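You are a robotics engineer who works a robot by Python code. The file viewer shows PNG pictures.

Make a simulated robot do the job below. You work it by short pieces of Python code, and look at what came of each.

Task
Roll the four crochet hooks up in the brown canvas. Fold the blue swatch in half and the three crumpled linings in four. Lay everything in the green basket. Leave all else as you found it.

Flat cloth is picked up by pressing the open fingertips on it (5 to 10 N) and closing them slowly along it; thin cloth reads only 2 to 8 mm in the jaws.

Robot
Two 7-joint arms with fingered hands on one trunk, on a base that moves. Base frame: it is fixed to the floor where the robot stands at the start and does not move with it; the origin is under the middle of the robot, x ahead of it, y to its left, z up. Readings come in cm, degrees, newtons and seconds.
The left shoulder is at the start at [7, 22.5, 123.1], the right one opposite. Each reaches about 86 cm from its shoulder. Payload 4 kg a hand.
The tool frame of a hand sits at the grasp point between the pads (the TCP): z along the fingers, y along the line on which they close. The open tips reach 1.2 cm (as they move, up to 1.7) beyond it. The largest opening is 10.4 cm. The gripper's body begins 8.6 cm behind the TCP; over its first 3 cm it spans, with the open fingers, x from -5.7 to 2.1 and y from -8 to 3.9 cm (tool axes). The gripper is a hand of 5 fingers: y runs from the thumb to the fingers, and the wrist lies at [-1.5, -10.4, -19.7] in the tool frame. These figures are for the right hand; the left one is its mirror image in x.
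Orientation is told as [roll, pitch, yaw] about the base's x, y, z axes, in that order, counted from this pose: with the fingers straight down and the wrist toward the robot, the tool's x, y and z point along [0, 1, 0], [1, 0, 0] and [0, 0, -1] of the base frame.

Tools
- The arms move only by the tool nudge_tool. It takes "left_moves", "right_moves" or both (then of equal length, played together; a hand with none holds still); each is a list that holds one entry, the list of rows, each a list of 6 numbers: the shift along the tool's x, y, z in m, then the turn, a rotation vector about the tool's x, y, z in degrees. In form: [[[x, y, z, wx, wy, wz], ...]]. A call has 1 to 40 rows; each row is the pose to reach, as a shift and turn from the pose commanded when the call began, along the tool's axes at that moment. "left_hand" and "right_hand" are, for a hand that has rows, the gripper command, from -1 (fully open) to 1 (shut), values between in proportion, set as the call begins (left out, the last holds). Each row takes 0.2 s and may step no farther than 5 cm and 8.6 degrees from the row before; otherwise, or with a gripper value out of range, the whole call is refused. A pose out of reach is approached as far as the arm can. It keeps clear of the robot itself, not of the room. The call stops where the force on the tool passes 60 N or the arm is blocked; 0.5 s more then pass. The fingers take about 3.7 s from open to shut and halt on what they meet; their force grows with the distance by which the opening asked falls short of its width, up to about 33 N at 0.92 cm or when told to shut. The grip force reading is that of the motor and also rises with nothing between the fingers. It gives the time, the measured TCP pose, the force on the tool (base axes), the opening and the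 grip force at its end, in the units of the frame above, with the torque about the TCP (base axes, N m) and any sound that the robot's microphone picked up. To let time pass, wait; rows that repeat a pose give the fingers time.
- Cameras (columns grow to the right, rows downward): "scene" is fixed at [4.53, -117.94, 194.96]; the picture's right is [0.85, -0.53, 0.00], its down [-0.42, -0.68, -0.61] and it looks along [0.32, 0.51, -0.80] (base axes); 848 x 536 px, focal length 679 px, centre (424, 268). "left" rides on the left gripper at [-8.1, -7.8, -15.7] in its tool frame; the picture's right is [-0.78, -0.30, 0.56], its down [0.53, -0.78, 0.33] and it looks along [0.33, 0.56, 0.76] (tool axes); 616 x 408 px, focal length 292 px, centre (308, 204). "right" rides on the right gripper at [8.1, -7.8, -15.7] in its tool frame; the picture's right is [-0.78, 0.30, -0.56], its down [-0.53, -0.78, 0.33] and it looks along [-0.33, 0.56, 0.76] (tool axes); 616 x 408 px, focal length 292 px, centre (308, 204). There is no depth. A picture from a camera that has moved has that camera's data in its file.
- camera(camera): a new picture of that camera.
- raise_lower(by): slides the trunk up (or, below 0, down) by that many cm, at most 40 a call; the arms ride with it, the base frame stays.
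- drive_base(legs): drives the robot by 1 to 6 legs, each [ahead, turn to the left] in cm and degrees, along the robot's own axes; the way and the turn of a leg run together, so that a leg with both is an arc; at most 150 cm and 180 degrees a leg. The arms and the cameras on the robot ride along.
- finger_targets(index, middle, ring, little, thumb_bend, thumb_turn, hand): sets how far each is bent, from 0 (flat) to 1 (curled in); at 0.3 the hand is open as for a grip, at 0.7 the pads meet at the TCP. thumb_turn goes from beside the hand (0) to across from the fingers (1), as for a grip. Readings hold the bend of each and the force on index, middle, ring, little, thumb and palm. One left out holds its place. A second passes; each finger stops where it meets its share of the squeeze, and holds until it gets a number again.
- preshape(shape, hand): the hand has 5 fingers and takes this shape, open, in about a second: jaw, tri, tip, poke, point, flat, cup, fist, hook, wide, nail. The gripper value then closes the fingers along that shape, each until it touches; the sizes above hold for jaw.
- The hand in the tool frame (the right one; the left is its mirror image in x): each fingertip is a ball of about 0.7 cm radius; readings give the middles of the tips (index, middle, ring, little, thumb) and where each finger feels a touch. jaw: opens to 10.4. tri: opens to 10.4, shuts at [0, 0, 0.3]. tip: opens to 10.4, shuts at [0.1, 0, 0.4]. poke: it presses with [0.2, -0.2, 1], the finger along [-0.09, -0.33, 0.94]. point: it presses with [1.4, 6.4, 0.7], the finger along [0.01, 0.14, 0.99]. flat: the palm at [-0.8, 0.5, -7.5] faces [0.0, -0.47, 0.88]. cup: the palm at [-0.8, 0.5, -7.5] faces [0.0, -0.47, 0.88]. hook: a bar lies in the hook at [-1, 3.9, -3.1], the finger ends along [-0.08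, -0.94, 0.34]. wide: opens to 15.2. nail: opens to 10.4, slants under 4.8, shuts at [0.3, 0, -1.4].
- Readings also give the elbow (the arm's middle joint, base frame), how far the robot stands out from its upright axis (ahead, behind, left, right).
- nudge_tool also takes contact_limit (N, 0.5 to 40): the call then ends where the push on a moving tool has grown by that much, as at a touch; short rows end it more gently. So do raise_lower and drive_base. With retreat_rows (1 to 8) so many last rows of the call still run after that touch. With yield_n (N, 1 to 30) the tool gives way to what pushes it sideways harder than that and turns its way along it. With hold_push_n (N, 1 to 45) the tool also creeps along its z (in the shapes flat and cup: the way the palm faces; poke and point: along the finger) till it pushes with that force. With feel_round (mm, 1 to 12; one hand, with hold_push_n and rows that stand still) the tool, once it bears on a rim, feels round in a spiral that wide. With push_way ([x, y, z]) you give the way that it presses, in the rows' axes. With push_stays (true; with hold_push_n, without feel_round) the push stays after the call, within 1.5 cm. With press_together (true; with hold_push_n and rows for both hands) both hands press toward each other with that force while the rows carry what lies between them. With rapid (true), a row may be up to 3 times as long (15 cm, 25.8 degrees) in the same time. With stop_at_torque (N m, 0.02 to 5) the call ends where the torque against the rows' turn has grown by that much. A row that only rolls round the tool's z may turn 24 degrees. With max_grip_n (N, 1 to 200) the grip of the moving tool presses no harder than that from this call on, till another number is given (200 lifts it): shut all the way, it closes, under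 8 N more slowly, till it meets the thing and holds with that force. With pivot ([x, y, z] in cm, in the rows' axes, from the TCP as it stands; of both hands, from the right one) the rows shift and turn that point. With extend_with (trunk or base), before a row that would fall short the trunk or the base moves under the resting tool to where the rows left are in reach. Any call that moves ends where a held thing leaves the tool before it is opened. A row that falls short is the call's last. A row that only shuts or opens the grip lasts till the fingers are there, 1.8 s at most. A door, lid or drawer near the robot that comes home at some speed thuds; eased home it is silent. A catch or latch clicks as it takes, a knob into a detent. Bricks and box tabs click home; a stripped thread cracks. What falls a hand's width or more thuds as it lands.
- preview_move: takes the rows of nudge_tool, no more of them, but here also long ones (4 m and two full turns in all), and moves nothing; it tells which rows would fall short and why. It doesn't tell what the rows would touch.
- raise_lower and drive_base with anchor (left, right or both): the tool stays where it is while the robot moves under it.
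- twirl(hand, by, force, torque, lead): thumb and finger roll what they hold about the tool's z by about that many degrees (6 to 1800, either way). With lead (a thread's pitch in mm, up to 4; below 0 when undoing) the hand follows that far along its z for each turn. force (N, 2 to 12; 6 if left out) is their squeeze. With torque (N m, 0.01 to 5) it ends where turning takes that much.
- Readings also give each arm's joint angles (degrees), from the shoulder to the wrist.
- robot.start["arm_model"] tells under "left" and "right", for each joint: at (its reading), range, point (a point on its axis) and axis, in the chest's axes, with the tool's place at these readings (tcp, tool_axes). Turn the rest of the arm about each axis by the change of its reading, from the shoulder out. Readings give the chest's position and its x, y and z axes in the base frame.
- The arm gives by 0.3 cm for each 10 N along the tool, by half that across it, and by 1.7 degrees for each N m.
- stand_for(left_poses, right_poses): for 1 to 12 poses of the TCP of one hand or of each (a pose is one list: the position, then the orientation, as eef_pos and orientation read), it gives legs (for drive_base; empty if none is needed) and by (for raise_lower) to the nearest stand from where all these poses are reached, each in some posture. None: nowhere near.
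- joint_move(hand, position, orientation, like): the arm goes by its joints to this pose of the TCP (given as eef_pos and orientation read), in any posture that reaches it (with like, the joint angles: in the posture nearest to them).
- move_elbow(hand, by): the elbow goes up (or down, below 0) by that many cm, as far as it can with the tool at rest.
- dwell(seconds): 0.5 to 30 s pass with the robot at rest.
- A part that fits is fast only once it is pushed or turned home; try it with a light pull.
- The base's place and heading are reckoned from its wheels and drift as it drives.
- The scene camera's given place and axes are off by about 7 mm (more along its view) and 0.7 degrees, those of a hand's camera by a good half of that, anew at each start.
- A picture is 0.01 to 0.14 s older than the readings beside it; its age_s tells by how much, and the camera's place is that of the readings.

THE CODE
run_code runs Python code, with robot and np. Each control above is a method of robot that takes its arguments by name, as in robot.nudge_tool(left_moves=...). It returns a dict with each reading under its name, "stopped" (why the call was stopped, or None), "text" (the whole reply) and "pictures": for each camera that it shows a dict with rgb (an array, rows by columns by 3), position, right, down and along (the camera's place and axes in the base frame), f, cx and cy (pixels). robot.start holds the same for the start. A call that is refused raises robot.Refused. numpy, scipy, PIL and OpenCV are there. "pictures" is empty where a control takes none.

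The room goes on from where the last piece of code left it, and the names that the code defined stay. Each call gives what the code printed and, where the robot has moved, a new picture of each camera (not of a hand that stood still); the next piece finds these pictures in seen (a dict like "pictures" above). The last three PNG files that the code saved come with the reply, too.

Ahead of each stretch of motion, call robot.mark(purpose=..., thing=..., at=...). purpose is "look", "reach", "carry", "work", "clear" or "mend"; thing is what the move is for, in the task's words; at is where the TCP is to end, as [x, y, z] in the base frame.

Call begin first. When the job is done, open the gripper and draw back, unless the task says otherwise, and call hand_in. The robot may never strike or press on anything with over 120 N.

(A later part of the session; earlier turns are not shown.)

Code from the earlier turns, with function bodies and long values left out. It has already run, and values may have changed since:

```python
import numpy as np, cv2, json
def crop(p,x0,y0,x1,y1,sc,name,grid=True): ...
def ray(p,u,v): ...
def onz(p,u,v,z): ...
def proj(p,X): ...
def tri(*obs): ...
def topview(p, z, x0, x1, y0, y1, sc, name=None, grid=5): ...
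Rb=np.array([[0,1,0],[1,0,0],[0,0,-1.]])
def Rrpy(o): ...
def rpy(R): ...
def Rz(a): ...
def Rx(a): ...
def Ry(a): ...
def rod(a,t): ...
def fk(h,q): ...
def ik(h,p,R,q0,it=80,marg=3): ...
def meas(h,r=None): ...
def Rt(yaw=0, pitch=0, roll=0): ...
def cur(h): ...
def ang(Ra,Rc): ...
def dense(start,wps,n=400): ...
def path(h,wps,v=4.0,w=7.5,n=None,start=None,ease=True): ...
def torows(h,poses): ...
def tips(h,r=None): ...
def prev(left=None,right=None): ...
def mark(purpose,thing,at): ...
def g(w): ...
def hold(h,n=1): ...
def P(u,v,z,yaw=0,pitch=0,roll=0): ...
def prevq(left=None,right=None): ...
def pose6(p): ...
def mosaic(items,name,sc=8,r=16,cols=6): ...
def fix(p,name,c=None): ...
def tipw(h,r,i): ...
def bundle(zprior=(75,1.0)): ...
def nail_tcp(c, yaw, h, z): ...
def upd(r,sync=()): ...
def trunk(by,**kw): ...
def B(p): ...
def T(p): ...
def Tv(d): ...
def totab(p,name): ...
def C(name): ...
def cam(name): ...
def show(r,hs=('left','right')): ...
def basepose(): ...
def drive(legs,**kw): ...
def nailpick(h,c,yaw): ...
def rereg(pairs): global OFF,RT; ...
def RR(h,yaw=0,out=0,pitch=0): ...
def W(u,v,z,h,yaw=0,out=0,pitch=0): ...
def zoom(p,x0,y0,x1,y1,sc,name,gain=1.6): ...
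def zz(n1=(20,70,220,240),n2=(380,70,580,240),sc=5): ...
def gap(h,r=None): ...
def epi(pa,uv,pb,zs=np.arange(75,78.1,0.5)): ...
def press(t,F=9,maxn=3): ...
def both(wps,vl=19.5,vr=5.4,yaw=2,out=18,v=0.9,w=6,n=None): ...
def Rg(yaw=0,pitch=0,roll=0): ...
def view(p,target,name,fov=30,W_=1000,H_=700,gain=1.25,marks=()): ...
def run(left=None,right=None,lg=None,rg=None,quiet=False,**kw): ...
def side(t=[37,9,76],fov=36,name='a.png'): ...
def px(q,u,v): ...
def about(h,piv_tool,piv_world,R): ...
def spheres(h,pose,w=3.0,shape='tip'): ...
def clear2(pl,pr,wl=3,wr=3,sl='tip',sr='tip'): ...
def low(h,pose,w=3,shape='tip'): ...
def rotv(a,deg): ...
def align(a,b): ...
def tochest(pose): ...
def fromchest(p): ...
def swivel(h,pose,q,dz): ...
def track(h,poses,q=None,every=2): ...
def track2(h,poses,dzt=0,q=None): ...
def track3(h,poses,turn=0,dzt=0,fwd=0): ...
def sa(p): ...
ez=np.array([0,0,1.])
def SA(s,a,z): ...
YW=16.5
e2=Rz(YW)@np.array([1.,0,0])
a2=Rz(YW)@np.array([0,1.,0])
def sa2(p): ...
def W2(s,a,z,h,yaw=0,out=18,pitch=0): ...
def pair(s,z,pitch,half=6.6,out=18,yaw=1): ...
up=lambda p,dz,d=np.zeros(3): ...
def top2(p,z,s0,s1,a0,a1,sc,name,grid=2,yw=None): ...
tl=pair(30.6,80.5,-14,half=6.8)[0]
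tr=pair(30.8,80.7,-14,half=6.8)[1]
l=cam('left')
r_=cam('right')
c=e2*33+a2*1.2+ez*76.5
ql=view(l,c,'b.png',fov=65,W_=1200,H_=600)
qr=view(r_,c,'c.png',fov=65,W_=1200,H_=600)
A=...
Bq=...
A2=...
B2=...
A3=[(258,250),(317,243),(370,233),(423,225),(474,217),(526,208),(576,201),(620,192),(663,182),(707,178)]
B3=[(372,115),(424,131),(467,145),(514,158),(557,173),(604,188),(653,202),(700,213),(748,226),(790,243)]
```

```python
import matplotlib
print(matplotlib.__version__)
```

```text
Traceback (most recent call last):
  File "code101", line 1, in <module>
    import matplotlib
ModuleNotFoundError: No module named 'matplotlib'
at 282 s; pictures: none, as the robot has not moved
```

```python
from scipy import ndimage as ndi
def sweep(pics,s0,s1,a0,a1,z0,z1,sc=15,dz=0.05,win=(5,21),yw=0):
    zs=np.arange(z0,z1,dz);cost=[]
    for z in zs:
        ims=[]
        for p in pics:
            im=top2(p,z,s0,s1,a0,a1,sc,None,0,yw).astype('f4').mean(2)
            m=ndi.uniform_filter(im,win);sd=np.sqrt(np.maximum(ndi.uniform_filter(im*im,win)-m*m,4));ims.append((im,m,sd))
        (A,ma,sa_),(B_,mb,sb)=ims[:2]
        cost.append((ndi.uniform_filter(A*B_,win)-ma*mb)/(sa_*sb))
    cost=np.array(cost);return zs[cost.argmax(0)],cost.max(0)
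Z,Q=sweep([l,r_],28,38,-9,12,75.6,77.9,yw=YW)
np.set_printoptions(linewidth=200)
ss=np.arange(36.75,28.5,-0.5);aa=[9,7,5,3,1,-1,-3,-5,-6.5]
print('s   ',aa)
for s_ in ss:
    print(s_,' '.join('%6.2f'%Z[int((38-s_)*15),int((12-a)*15)] if Q[int((38-s_)*15),int((12-a)*15)]>0.8 else '     -' for a in aa))
```

```text
s    [9, 7, 5, 3, 1, -1, -3, -5, -6.5]
36.75      -      -  76.65  76.50  76.45  76.40  76.30  76.25  76.05
36.25  77.25  76.95  76.90  76.75  76.70  76.55  76.55  76.35  76.05
35.75  77.40  77.15  77.10  76.95  76.90  76.70  76.70  76.45  76.05
35.25  77.50  77.35  77.25  77.10  77.10      -  76.75  76.55  76.05
34.75  77.45  77.45  77.35  77.15  77.20      -  76.75  76.55  76.05
34.25  77.30  77.45  77.35  77.20  77.20  76.95  76.80  76.55  76.05
33.75  77.15  77.35  77.35  77.20  77.15  76.95  76.80  76.60  76.10
33.25  76.95  77.15  77.30  77.15  77.15      -  76.85  76.60      -
32.75  76.85  77.00  77.20      -      -      -      -      -      -
32.25      -      -      -      -  77.90  77.75  77.40  76.90  76.95
31.75  77.20  77.10      -  77.85  77.85  77.60  77.20  76.70  76.75
31.25  76.85  76.85      -  77.75  77.70  77.40  77.05  76.65  76.65
30.75      -  76.80  77.25  77.50  76.45  77.05  76.85  76.65      -
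30.25      -  75.75      -      -  75.60      -  75.95  75.95      -
29.75      -  75.80      -      -  76.20  75.60      -      -      -
29.25      -  75.60      -      -  76.95  76.65  75.85  75.60      -
28.75      -  75.90      -      -      -      -  76.80  76.70      -
at 282 s; pictures: none, as the robot has not moved
```

```python
r=upd(robot.preshape(shape='jaw',hand='right'))
Rs=Rz(YW-3)@Ry(12)@Rb
midt=np.array([-1.1,3.3,0.4])
def MF(s,z,a=1.6,R=None): return about('right',midt,e2*s+a2*a+ez*z,Rs if R is None else R)
tl=W2(37,17,83,'left',5,18,-12)
pL=path('left',[tl],n=8);pR=path('right',[(cur('right')[0]+ez*1.5+a2*1.5,cur('right')[1]),MF(35.2,80.5)],n=12)
pL+= [pL[-1]]*4
print([clear2(a,b,4,7,'tip','jaw')[0] for a,b in zip(pL,pR)],tl[0])
mark('reach','brown canvas hem',MF(34.4,77.7)[0])
r=run(left=pL,right=pR,rg=g(5.2),max_grip_n=20)
print(r['right_fingertips'])
l=cam('left');r_=cam('right')
print([sa2(t) for t in tips('right')])
```

```text
[2.1, 2.4, 2.4, 2.3, 2.3, 2.3, 1.9, 0.8, -0.4, -1.3, -1.6, -1.6] [30.64806933 26.80850325 83.        ]
t 285.7 stopped: None chest z 120.99
  left uvz [30.61 26.73 82.99] rpy [-16.5 -12.3  11.4] F [0.9 1.4 1. ] w 4.16 gf 0.0 ff [0.1, 0.1, 0.1, 0.0, 0.0, 0.0]
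    idx [33.32 27.14 83.17] thb [27.98 26.1  82.09] mid [28.9 28.6 87.1] q [28, 58, -82, 136, -16, -72, 106] elb [  8.  60. 104.]
  right uvz [29.97 11.88 81.53] rpy [ 0.  12.  13.5] F [ 0.7 -2.6  0.4] w 5.19 gf 0.0 ff [0.1, 0.0, 0.1, 0.0, 0.1, 0.1]
    idx [32.86 13.12 80.45] thb [26.63 11.12 81.99] mid [33.3 11.5 80.5] q [52, 23, -88, 118, 28, -90, 80] elb [ 25. -22. 102.]
  | stops so far: 1
[[0.53, 3.26, 0.41], [-1.14, 3.32, 0.38], [-2.79, 3.44, 0.13], [-4.35, 3.49, -1.12], [0.04, -3.44, 0.26]]
[array([35.23,  3.25, 80.45]), array([35.21,  1.58, 80.47]), array([ 3.529e+01, -8.000e-02,  8.069e+01]), array([35.52, -1.65, 81.9 ]), array([28.69,  3.1 , 81.99])]
at 286 s; pictures: scene, right, left
```

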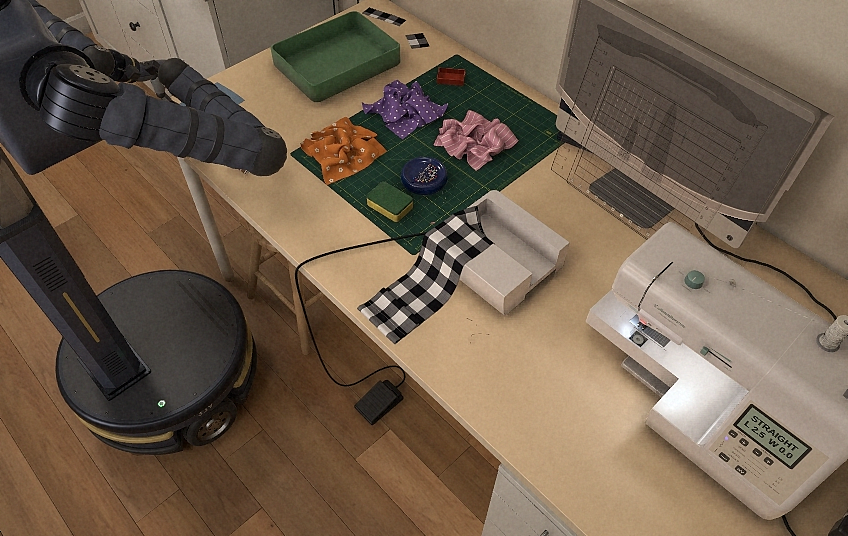

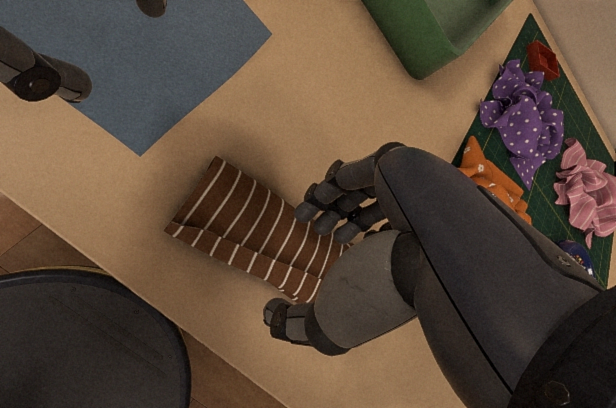

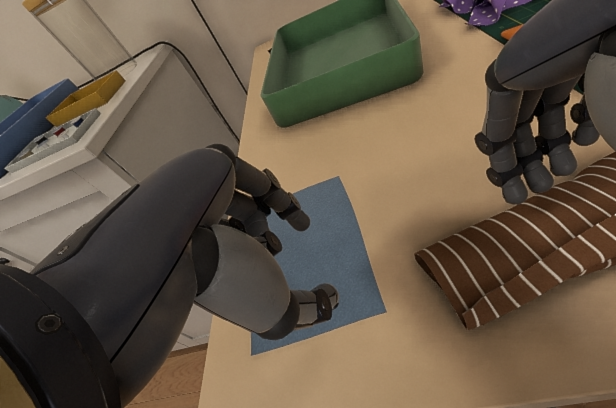

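```python
tl=W2(39,22,82,'left',8,18,-12)
sw=[MF(34.9,78.6),MF(34.3,77.65),MF(32.2,77.5),MF(30.6,77.5),MF(29.6,77.1),MF(29.1,76.4),MF(29.1,76.0)]
pR=path('right',sw,v=0.6);pL=path('left',[tl],n=6);pL+=[pL[-1]]*(len(pR)-6)
print([clear2(a,b,4,5.2,'tip','jaw')[0] for a,b in zip(pL,pR)],tl[0])
track('right',pR,every=5);track('left',pL[:6],every=5)
ql=view(l,e2*33+a2*6+ez*76.3,'a.png',fov=40,W_=1200,H_=700)
```

```text
[-1.4, -0.8, 0.2, 1.3, 2.2, 2.6, 2.7, 2.7, 2.7, 2.8, 3.0, 3.1, 3.3, 3.6, 3.8, 4.1, 4.2, 4.3] [31.14563208 32.17063261 82.        ]
0 [ 52  23 -88 118  28 -90  80] err 0.0 elb(chest) [ 32. -33. -19.] wr [ 31.  -2. -18.]
5 [ 50  23 -91 116  25 -88  81] err 0.0 elb(chest) [ 31. -34. -20.] wr [ 31.  -3. -21.]
10 [ 48  24 -92 120  22 -90  84] err 0.0 elb(chest) [ 30. -34. -21.] wr [ 28.  -3. -21.]
15 [ 45  25 -95 123  18 -91  86] err 0.0 elb(chest) [ 29. -35. -22.] wr [ 26.  -4. -22.]
17 [ 45  25 -95 122  18 -90  86] err 0.0 elb(chest) [ 29. -35. -22.] wr [ 26.  -4. -22.]
0 [ 29  60 -82 136 -16 -70 106] err 0.0 elb(chest) [ 16.  50. -16.] wr [ 23.  20. -22.]
5 [ 29  70 -81 134 -16 -56 108] err 0.0 elb(chest) [ 14.  53. -11.] wr [ 24.  26. -23.]
at 286 s; pictures: a.png
```

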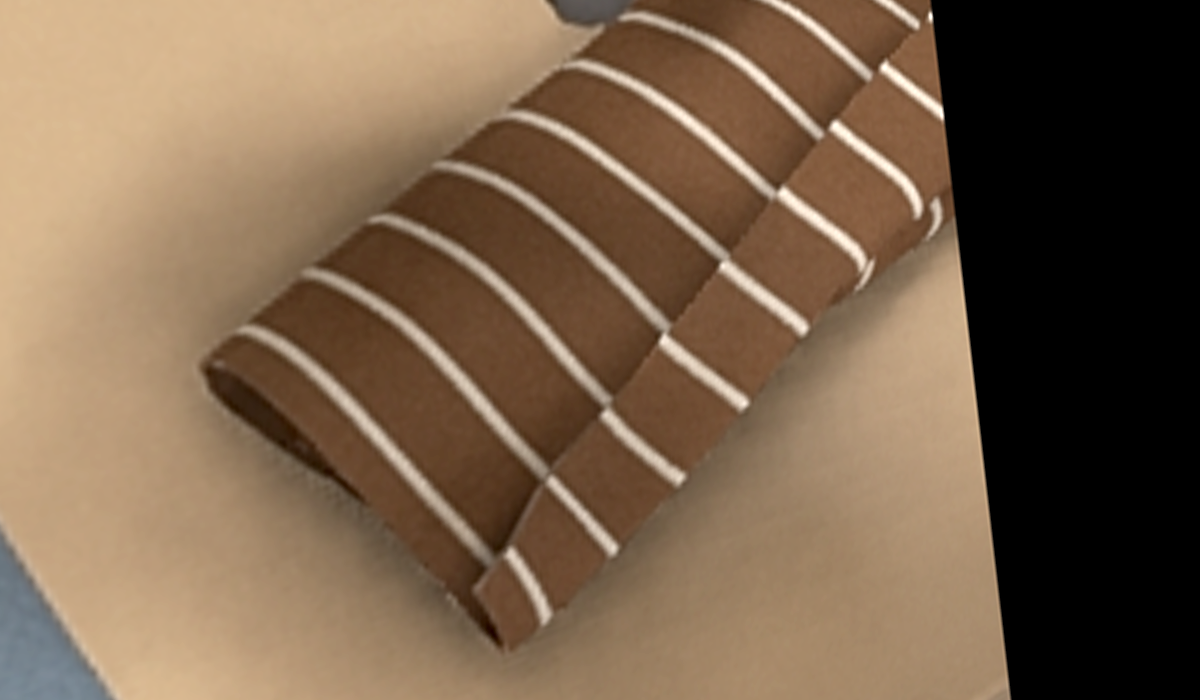

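```python
tl=W2(39,19.5,82.5,'left',32,18,-12)
sw=[MF(34.9,78.6),MF(34.3,77.65),MF(32.2,77.5),MF(30.9,77.5)]
pR=hold('right',1)+path('right',sw,v=0.6);pL=path('left',[tl],n=6);pL+=[pL[-1]]*(len(pR)-6)
cl=[clear2(a,b,4,5.2,'tip','jaw')[0] for a,b in zip(pL,pR)];print(cl)
if min(cl[3:])>0:
    mark('work','brown canvas hem',MF(29.1,76)[0])
    r=run(left=pL,right=pR)
    l=cam('left');r_=cam('right')
    c=e2*32+a2*2+ez*76.5
    ql=view(l,c,'b.png',fov=45,W_=1200,H_=700);qr=view(r_,c,'c.png',fov=60,W_=1200,H_=700)
```

```text
[-1.3, -0.4, 0.9, 2.3, 3.4, 3.9, 4.0, 4.0, 4.1, 4.1, 4.2, 4.3, 4.4, 4.5]
t 288.8 stopped: None chest z 121.08
  left uvz [31.82 29.73 82.56] rpy [-11.5 -10.4 -15.9] F [ 1.2 -0.6  0.6] w 4.16 gf 0.1 ff [0.0, 0.0, 0.0, 0.1, 0.0, 0.1]
    idx [34.43 28.89 82.64] thb [29.18 30.41 81.74] mid [31.2 31.8 86.9] q [42, 71, -87, 130, 0, -37, 83] elb [  7.  64. 112.]
  right uvz [25.94 10.65 78.57] rpy [ 0.  11.9 13.5] F [ 1.  -1.8  1.5] w 5.19 gf 0.1 ff [0.1, 0.0, 0.1, 0.0, 0.0, 0.1]
    idx [28.84 11.89 77.5 ] thb [22.61  9.89 79.02] mid [29.3 10.3 77.5] q [47, 25, -93, 121, 21, -90, 84] elb [ 23. -23. 100.]
  | stops so far: 1
at 289 s; pictures: scene, right, left, b.png, c.png
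```

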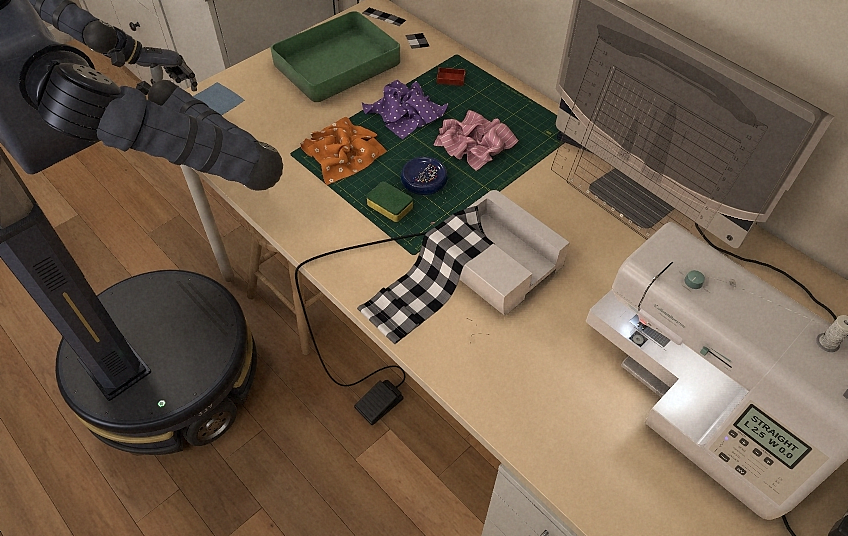

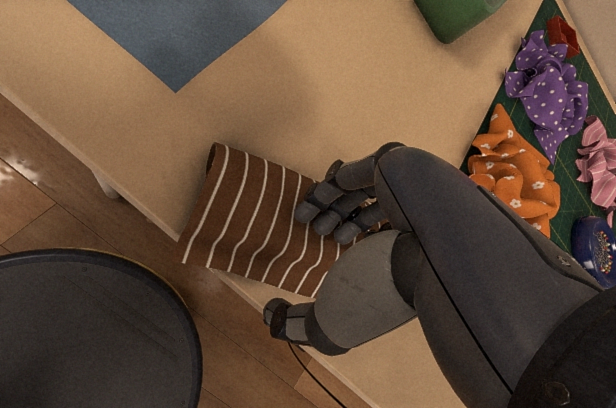

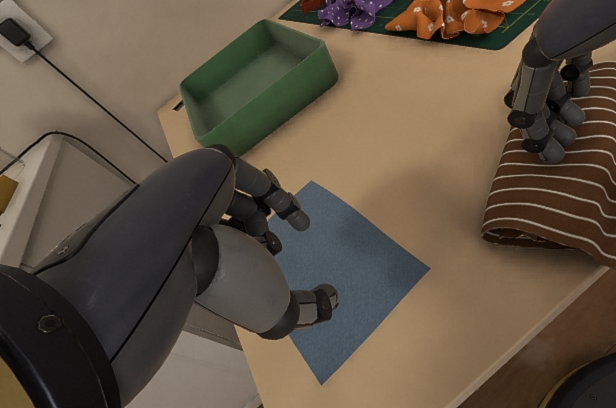

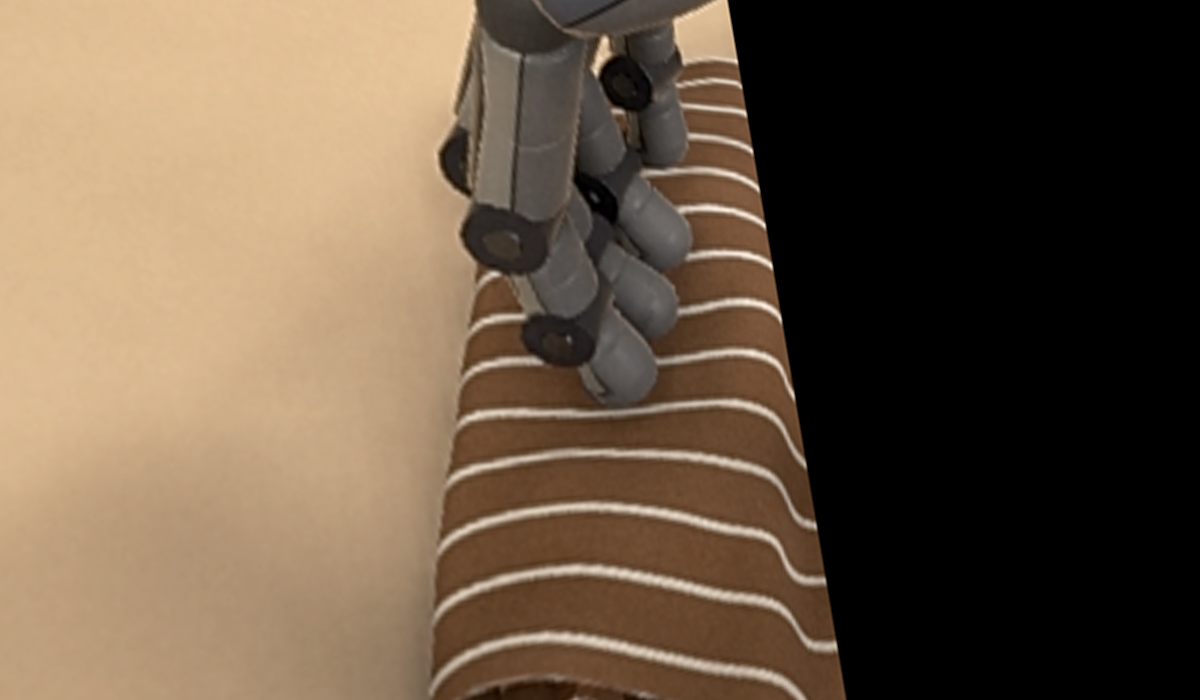

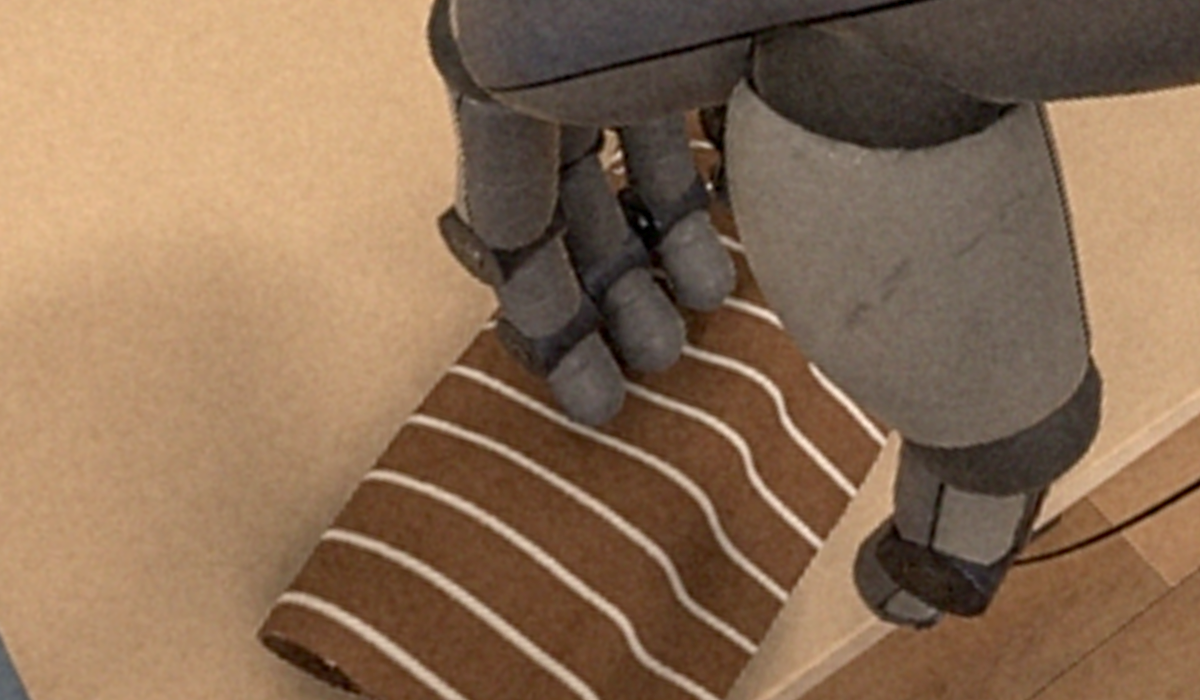

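```python
top2(r_,75.6,20,40,-10,16,40,'a.png')
top2(r_,76.8,20,40,-10,16,40,'b.png')
zoom(l,460,130,616,290,7,'c.png')
```

```text
at 289 s; pictures: a.png, b.png, c.png
```

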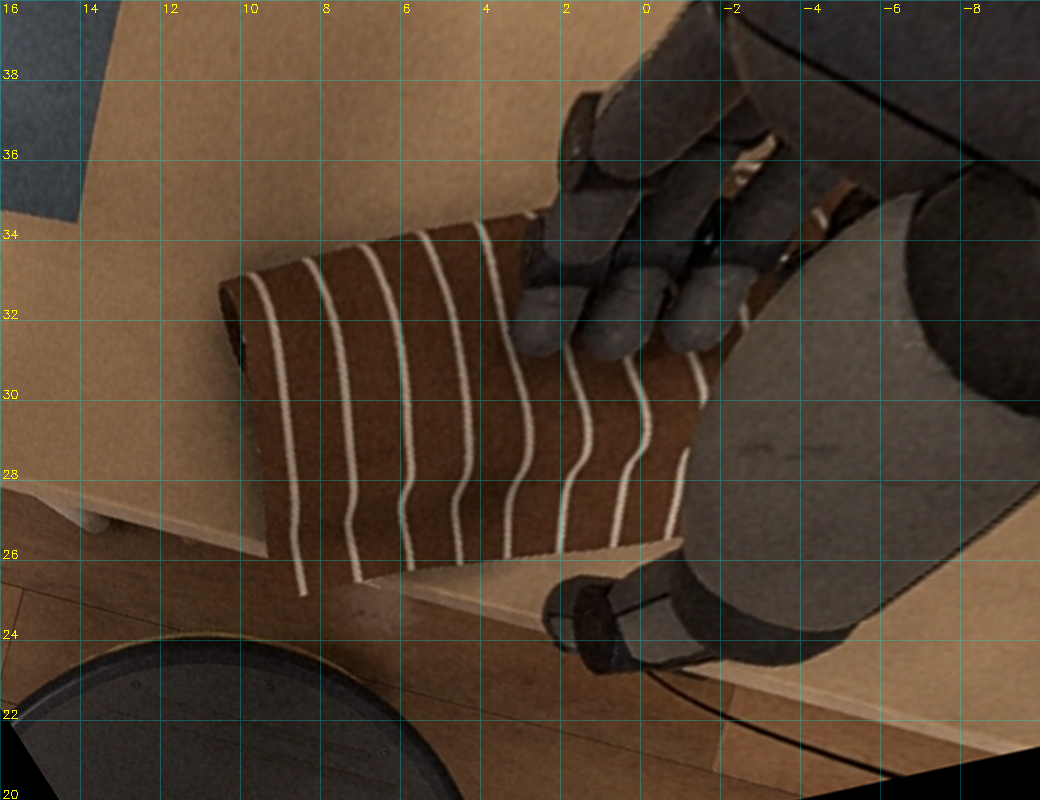

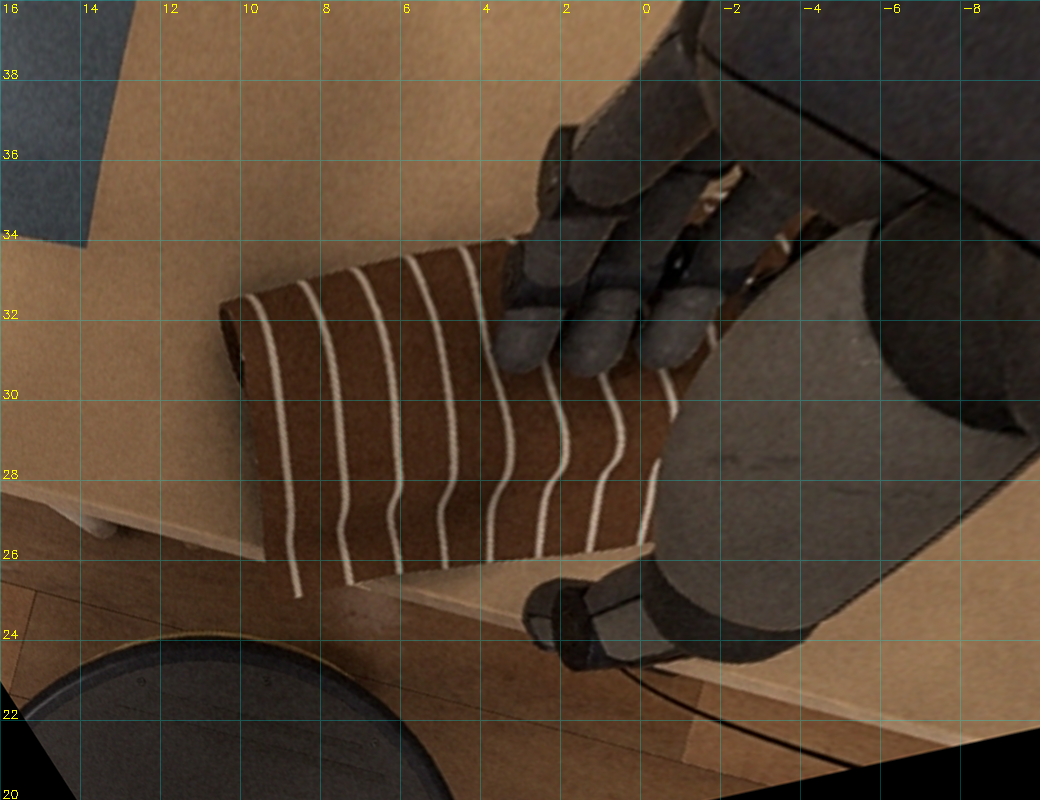

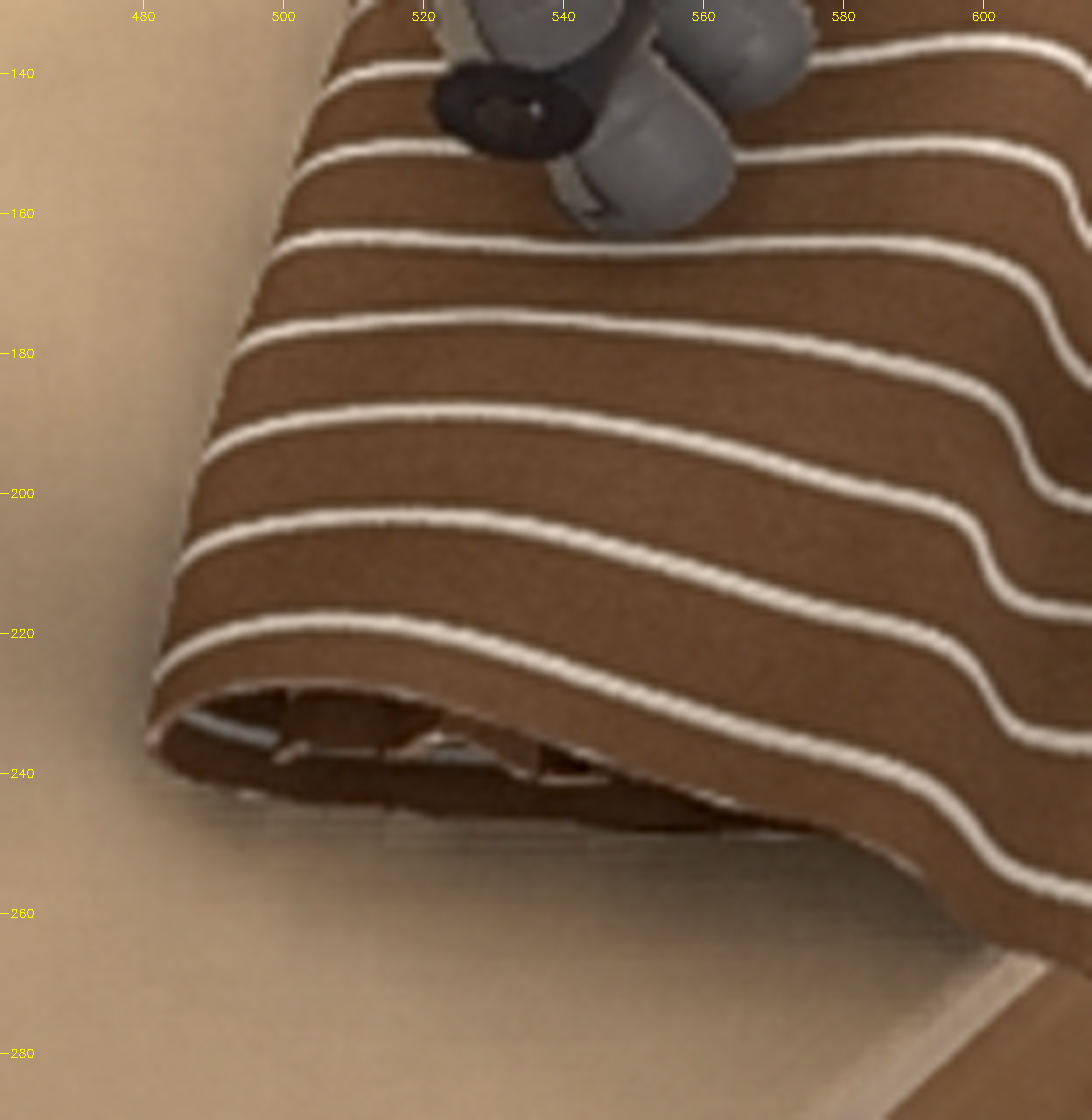

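```python
p,R=cur('right');d=Rz(YW+6)@np.array([1.,0,0])
mark('work','crochet hooks in the brown canvas',p+d*4.6)
w=[(p+d*0.4-ez*0.12,R),(p+d*2.5-ez*0.12,R)]
r=run(right=path('right',w,v=0.5))
l=cam('left');r_=cam('right')
top2(r_,76.5,22,42,-10,16,40,'a.png')
zoom(l,430,100,616,290,6,'c.png')
```

```text
t 290.8 stopped: None chest z 121.01
  right uvz [28.25 11.66 78.4 ] rpy [ 0.  11.9 13.5] F [-0.2 -1.1  2.1] w 5.17 gf 0.0 ff [0.1, 0.0, 0.1, 0.0, 0.1, 0.0]
    idx [31.14 12.9  77.33] thb [24.91 10.9  78.85] mid [31.6 11.3 77.3] q [49, 23, -92, 117, 23, -88, 83] elb [ 24. -22. 101.]
  | stops so far: 1
at 291 s; pictures: scene, right, a.png, c.png
```

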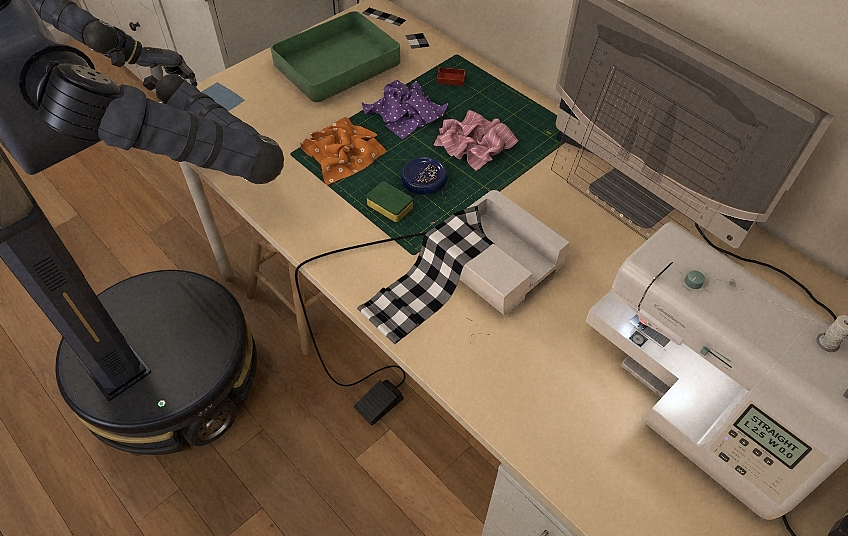

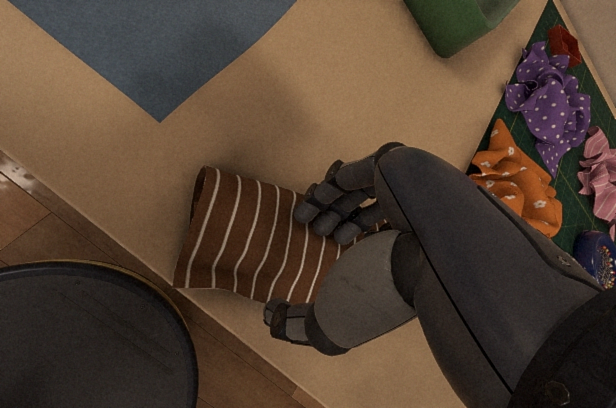

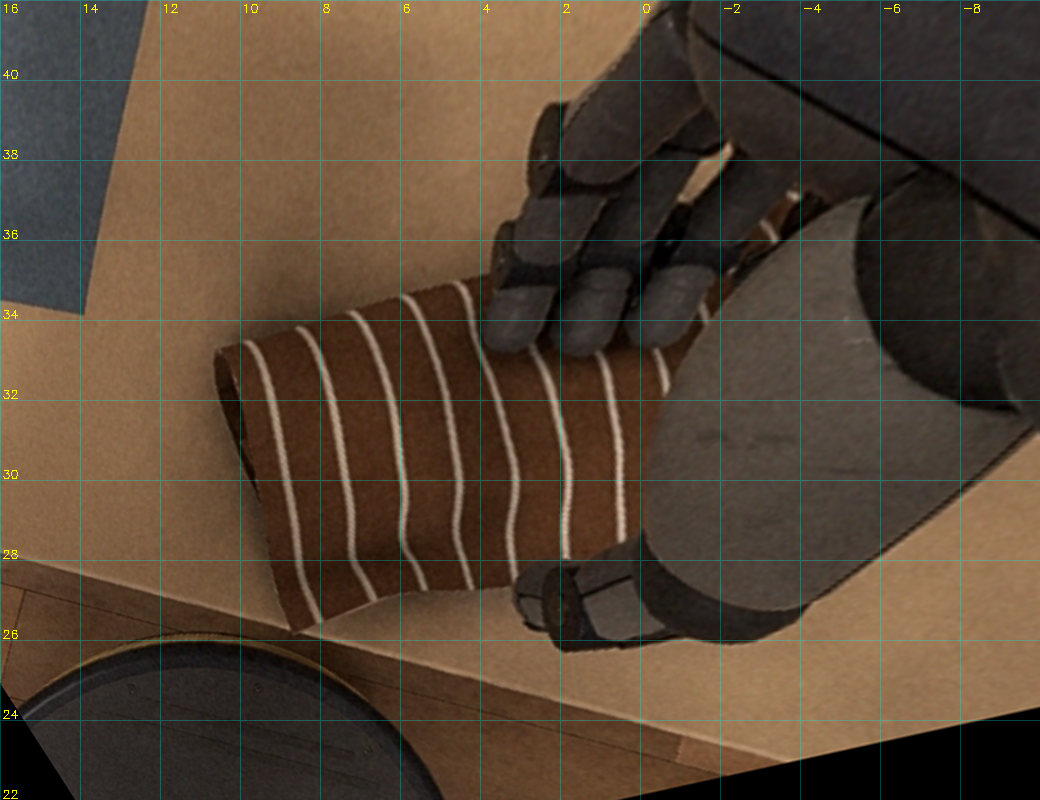

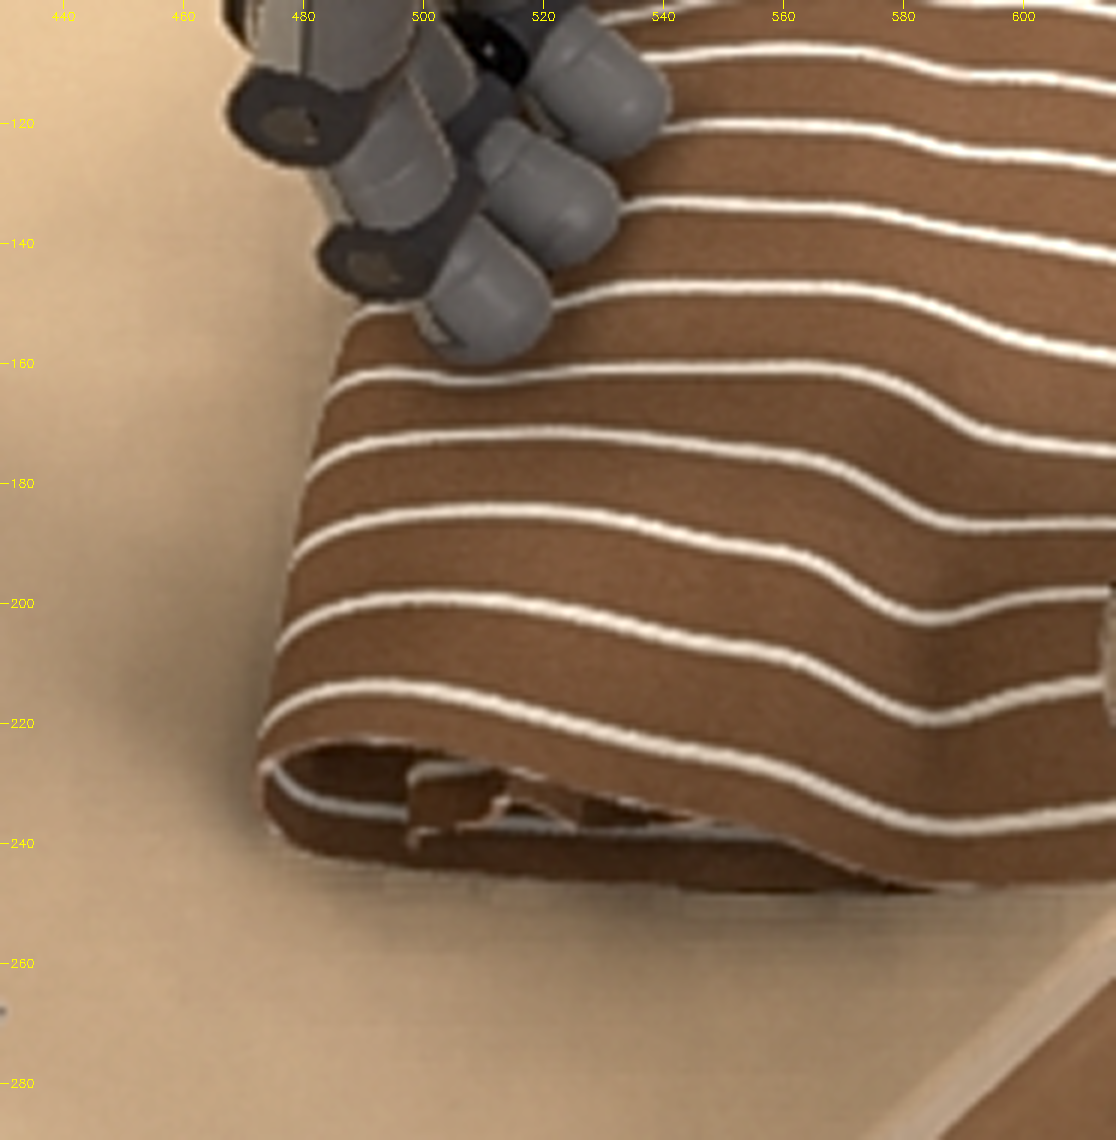

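```python
Z,Q=sweep([l,r_],25,37,-2,12,75.0,77.9,yw=YW)
ss=np.arange(35.75,25.5,-0.5);aa=[9,8,7,6,5,4,3,2,1]
print('s   ',aa)
for s_ in ss:
    print(s_,' '.join('%6.2f'%Z[int((37-s_)*15),int((12-a)*15)] if Q[int((37-s_)*15),int((12-a)*15)]>0.8 else '     -' for a in aa))
s=cam('scene')
view(s,e2*32+a2*1+ez*76,'a.png',fov=9,W_=1100,H_=700)
```

```text
s    [9, 8, 7, 6, 5, 4, 3, 2, 1]
35.75      -      -      -      -      -  75.30      -      -      -
35.25  75.00      -      -      -      -  77.90      -      -      -
34.75  75.00      -      -      -      -  76.75      -      -      -
34.25      -      -      -  77.05      -  76.70  77.90  77.90  77.90
33.75      -  77.25  77.20  77.10      -  76.65  77.75  77.65  77.75
33.25  77.35  77.35  77.30  77.20      -  76.80  76.85  77.20      -
32.75  77.55  77.50  77.45      -  77.20  76.95  77.10  77.30  77.30
32.25  77.70  77.55  77.50  77.45  77.30  77.05  77.15  77.15  77.20
31.75  77.65  77.60  77.55  77.50  77.30  77.10  77.15  77.15  77.20
31.25  77.55  77.55  77.50  77.45  77.30  77.15  77.20  77.20  77.20
30.75  77.45  77.45  77.40  77.35  77.30  77.25  77.25  77.20  77.10
30.25  77.35  77.30  77.30  77.30  77.30  77.25  77.20  77.10  76.95
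29.75  77.30  77.30  77.30  77.25  77.10  77.05  77.05  76.90  76.80
29.25  77.30  77.25  77.15  76.85  76.65  76.65  76.60  76.55  76.75
28.75  77.15      -  76.85  76.55  76.45  76.40  76.35  76.45  76.60
28.25      -  76.75  76.60      -  76.60  76.55  76.35      -      -
27.75      -  76.75      -  77.15      -      -      -      -      -
27.25  77.00  77.05      -      -      -      -      -      -      -
26.75  77.25      -      -      -      -      -      -      -      -
26.25      -      -      -      -      -      -      -      -      -
25.75      -      -      -      -      -      -      -      -      -
at 291 s; pictures: a.png
```

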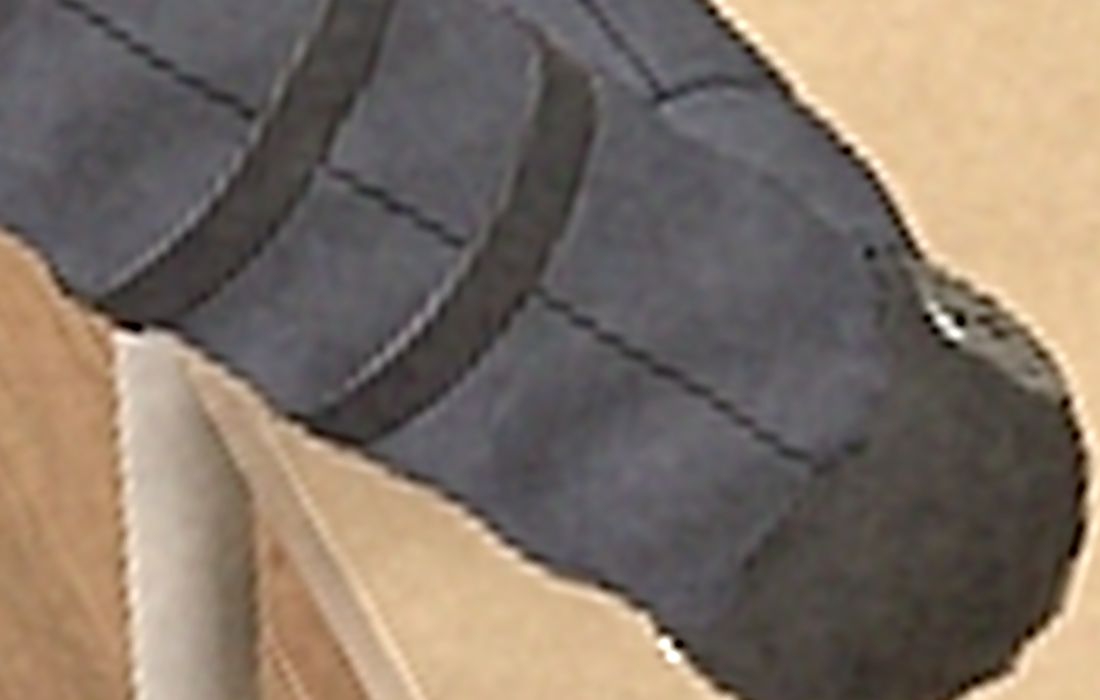

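```python
e3=Rz(26)@np.array([1.,0,0]);a3=Rz(26)@np.array([0,1.,0]);O=e2*30.2+a2*1.3
th=np.array([0,-2.15,0.25])
def TH(x,z,pitch,yaw=24): return about('right',th,O+e3*x+ez*z,Rt(yaw,pitch))
w=[(cur('right')[0]+ez*1.5-e3*0.3,cur('right')[1]),TH(-4.8,78.0,-12),TH(-4.5,75.85,-27),TH(-3.3,75.78,-29)]
pR=path('right',w,v=1.2,w=6);print(len(pR))
print([clear2(cur('left'),b,4,3,'tip','jaw')[0] for b in pR]);print([low('right',b,2.8,'jaw') for b in pR])
track('right',pR,every=3)
print(prevq(None,pR))
```

```text
12
[3.8, 3.7, 4.3, 6.0, 8.2, 10.6, 12.7, 14.3, 16.0, 17.5, 17.2, 17.1]
[77.15, 77.91, 78.39, 78.38, 78.2, 77.67, 77.12, 76.36, 75.41, 74.87, 74.83, 74.82]
0 [ 49  23 -92 118  24 -88  83] err 0.0 elb(chest) [ 31. -34. -20.] wr [ 30.  -3. -21.]
3 [ 48  27 -96 125  13 -87  84] err 0.0 elb(chest) [ 30. -36. -20.] wr [ 26.  -5. -21.]
6 [  44   35 -106  129  -14  -80   88] err 0.0 elb(chest) [ 26. -40. -20.] wr [ 21. -10. -25.]
9 [  37   36 -112  122  -43  -77   98] err 0.0 elb(chest) [ 23. -40. -23.] wr [ 17. -11. -31.]
11 [  38   35 -112  120  -44  -76   99] err 0.0 elb(chest) [ 24. -40. -23.] wr [ 18. -11. -32.]
every row is in reach
None
at 291 s; pictures: scene
```

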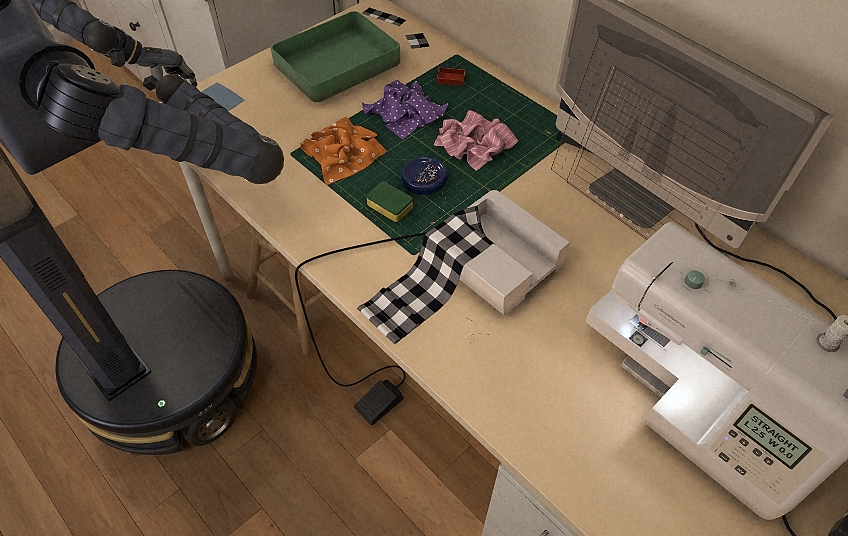

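```python
w=[(cur('right')[0]+ez*1.5-e3*0.3,cur('right')[1]),TH(-4.8,78.0,-12),TH(-4.5,75.95,-26),TH(-3.4,75.83,-28)]
pR=path('right',w,n=14)
mark('mend','brown canvas free end',w[-1][0])
r=run(right=pR[:11],rg=g(2.8),max_grip_n=20,quiet=True)
r=run(right=pR[11:])
l=cam('left');r_=cam('right')
view(r_,O+ez*76.3-e3,'a.png',fov=50,W_=1200,H_=700)
print([((t-O)@e3).round(2) for t in tips('right')],tips('right')[:,2])
```

```text
t 294.6 stopped: None chest z 120.97
  right uvz [27.08  9.08 77.16] rpy [  0.3 -28.   23.9] F [-1.2  0.7  2.7] w 2.68 gf 0.1 ff [0.0, 0.1, 0.1, 0.0, 2.7, 0.1]
    idx [28.66 10.35 77.77] thb [25.43  8.45 75.92] mid [29.4  8.9 77.8] q [38, 35, -111, 121, -42, -76, 98] elb [ 18. -29.  98.]
  | right_touch: [-, -, -, -, [0.37, -2.33, 1.19]] | stops so far: 1
[np.float64(0.3), np.float64(0.33), np.float64(0.02), np.float64(-0.25), np.float64(-3.44)] [77.76639172 77.76114263 78.13628376 79.32735124 75.92204907]
at 295 s; pictures: scene, right, a.png
```

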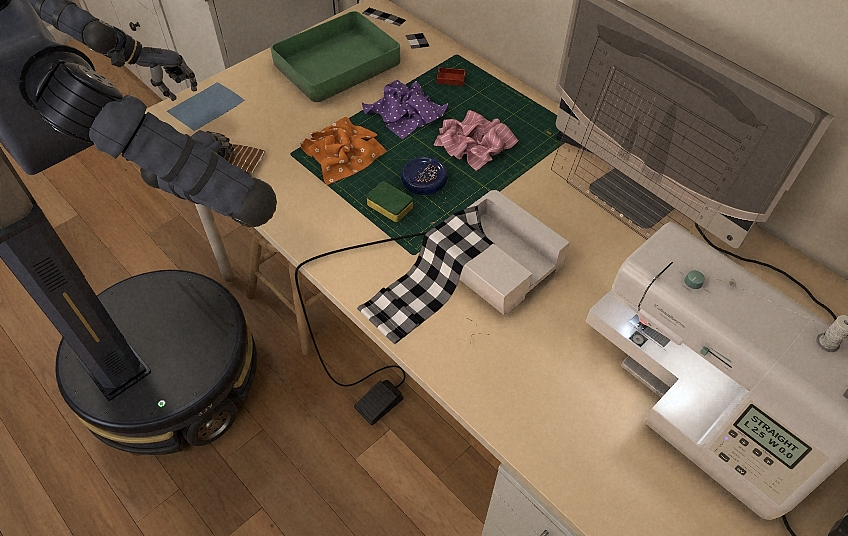

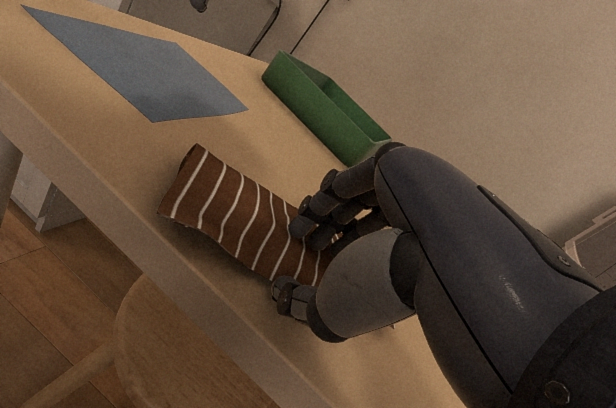

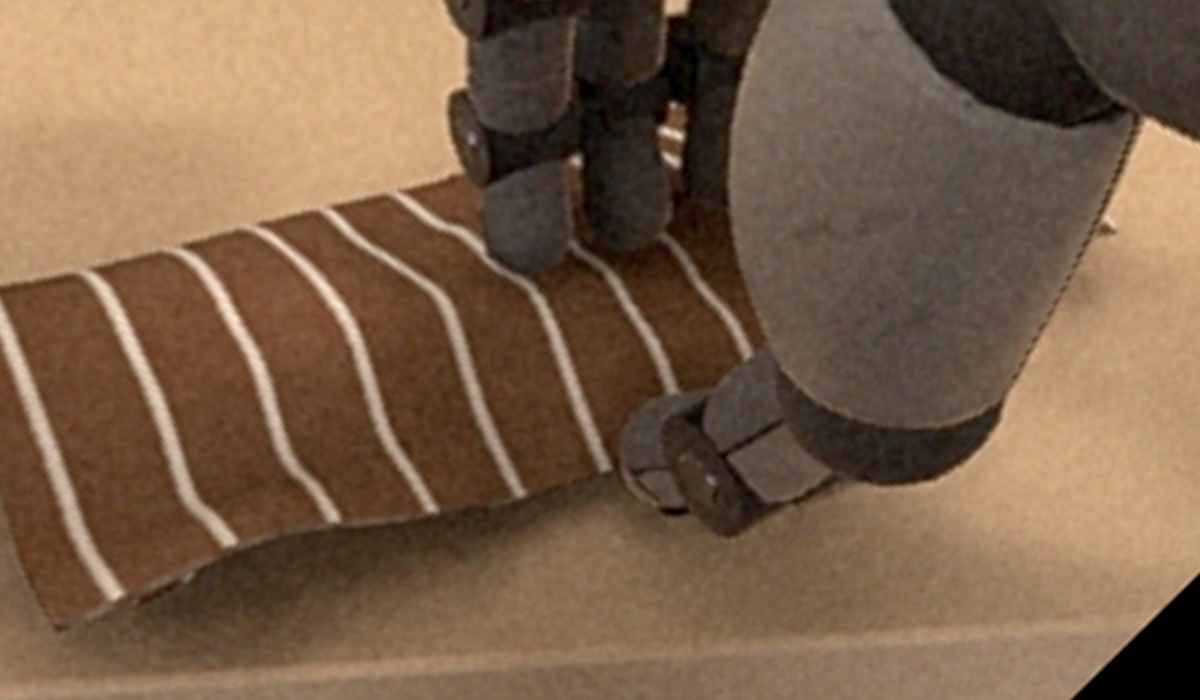

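```python
p,R=cur('right')
r=run(right=path('right',[(p+e3*0.8+ez*0.08,R)],n=3),quiet=True)
r1=cam('right');view(r1,O+ez*76.3-e3,'b.png',fov=50,W_=1000,H_=600)
r=run(right=path('right',[(p+e3*0.85+ez*0.55,R)],n=8)+[(p+e3*0.85+ez*0.55,R)]*2,rg=1,max_grip_n=12)
r_=cam('right')
view(r_,O+ez*76.8-e3,'a.png',fov=50,W_=1000,H_=600)
print(r['right_fingertips'])
```

```text
t 298.9 stopped: None chest z 120.97
  right uvz [27.98  9.42 77.54] rpy [  0.2 -28.   23.8] F [-0.5  1.5 -0.6] w 0.0 gf 12.4 ff [0.0, 0.1, 0.0, 0.1, 0.0, 0.0]
    idx [28.47 10.22 77.38] thb [27.57  9.08 76.95] mid [29.   8.6 77.4] q [38, 35, -110, 121, -41, -76, 98] elb [ 18. -29.  99.]
  | stops so far: 1
[[0.54, 0.61, 0.51], [-1.19, 0.47, 0.43], [-2.72, 0.04, 0.06], [-4.26, 0.05, -1.2], [-0.14, -0.72, 0.28]]
at 299 s; pictures: scene, right, b.png, a.png
```

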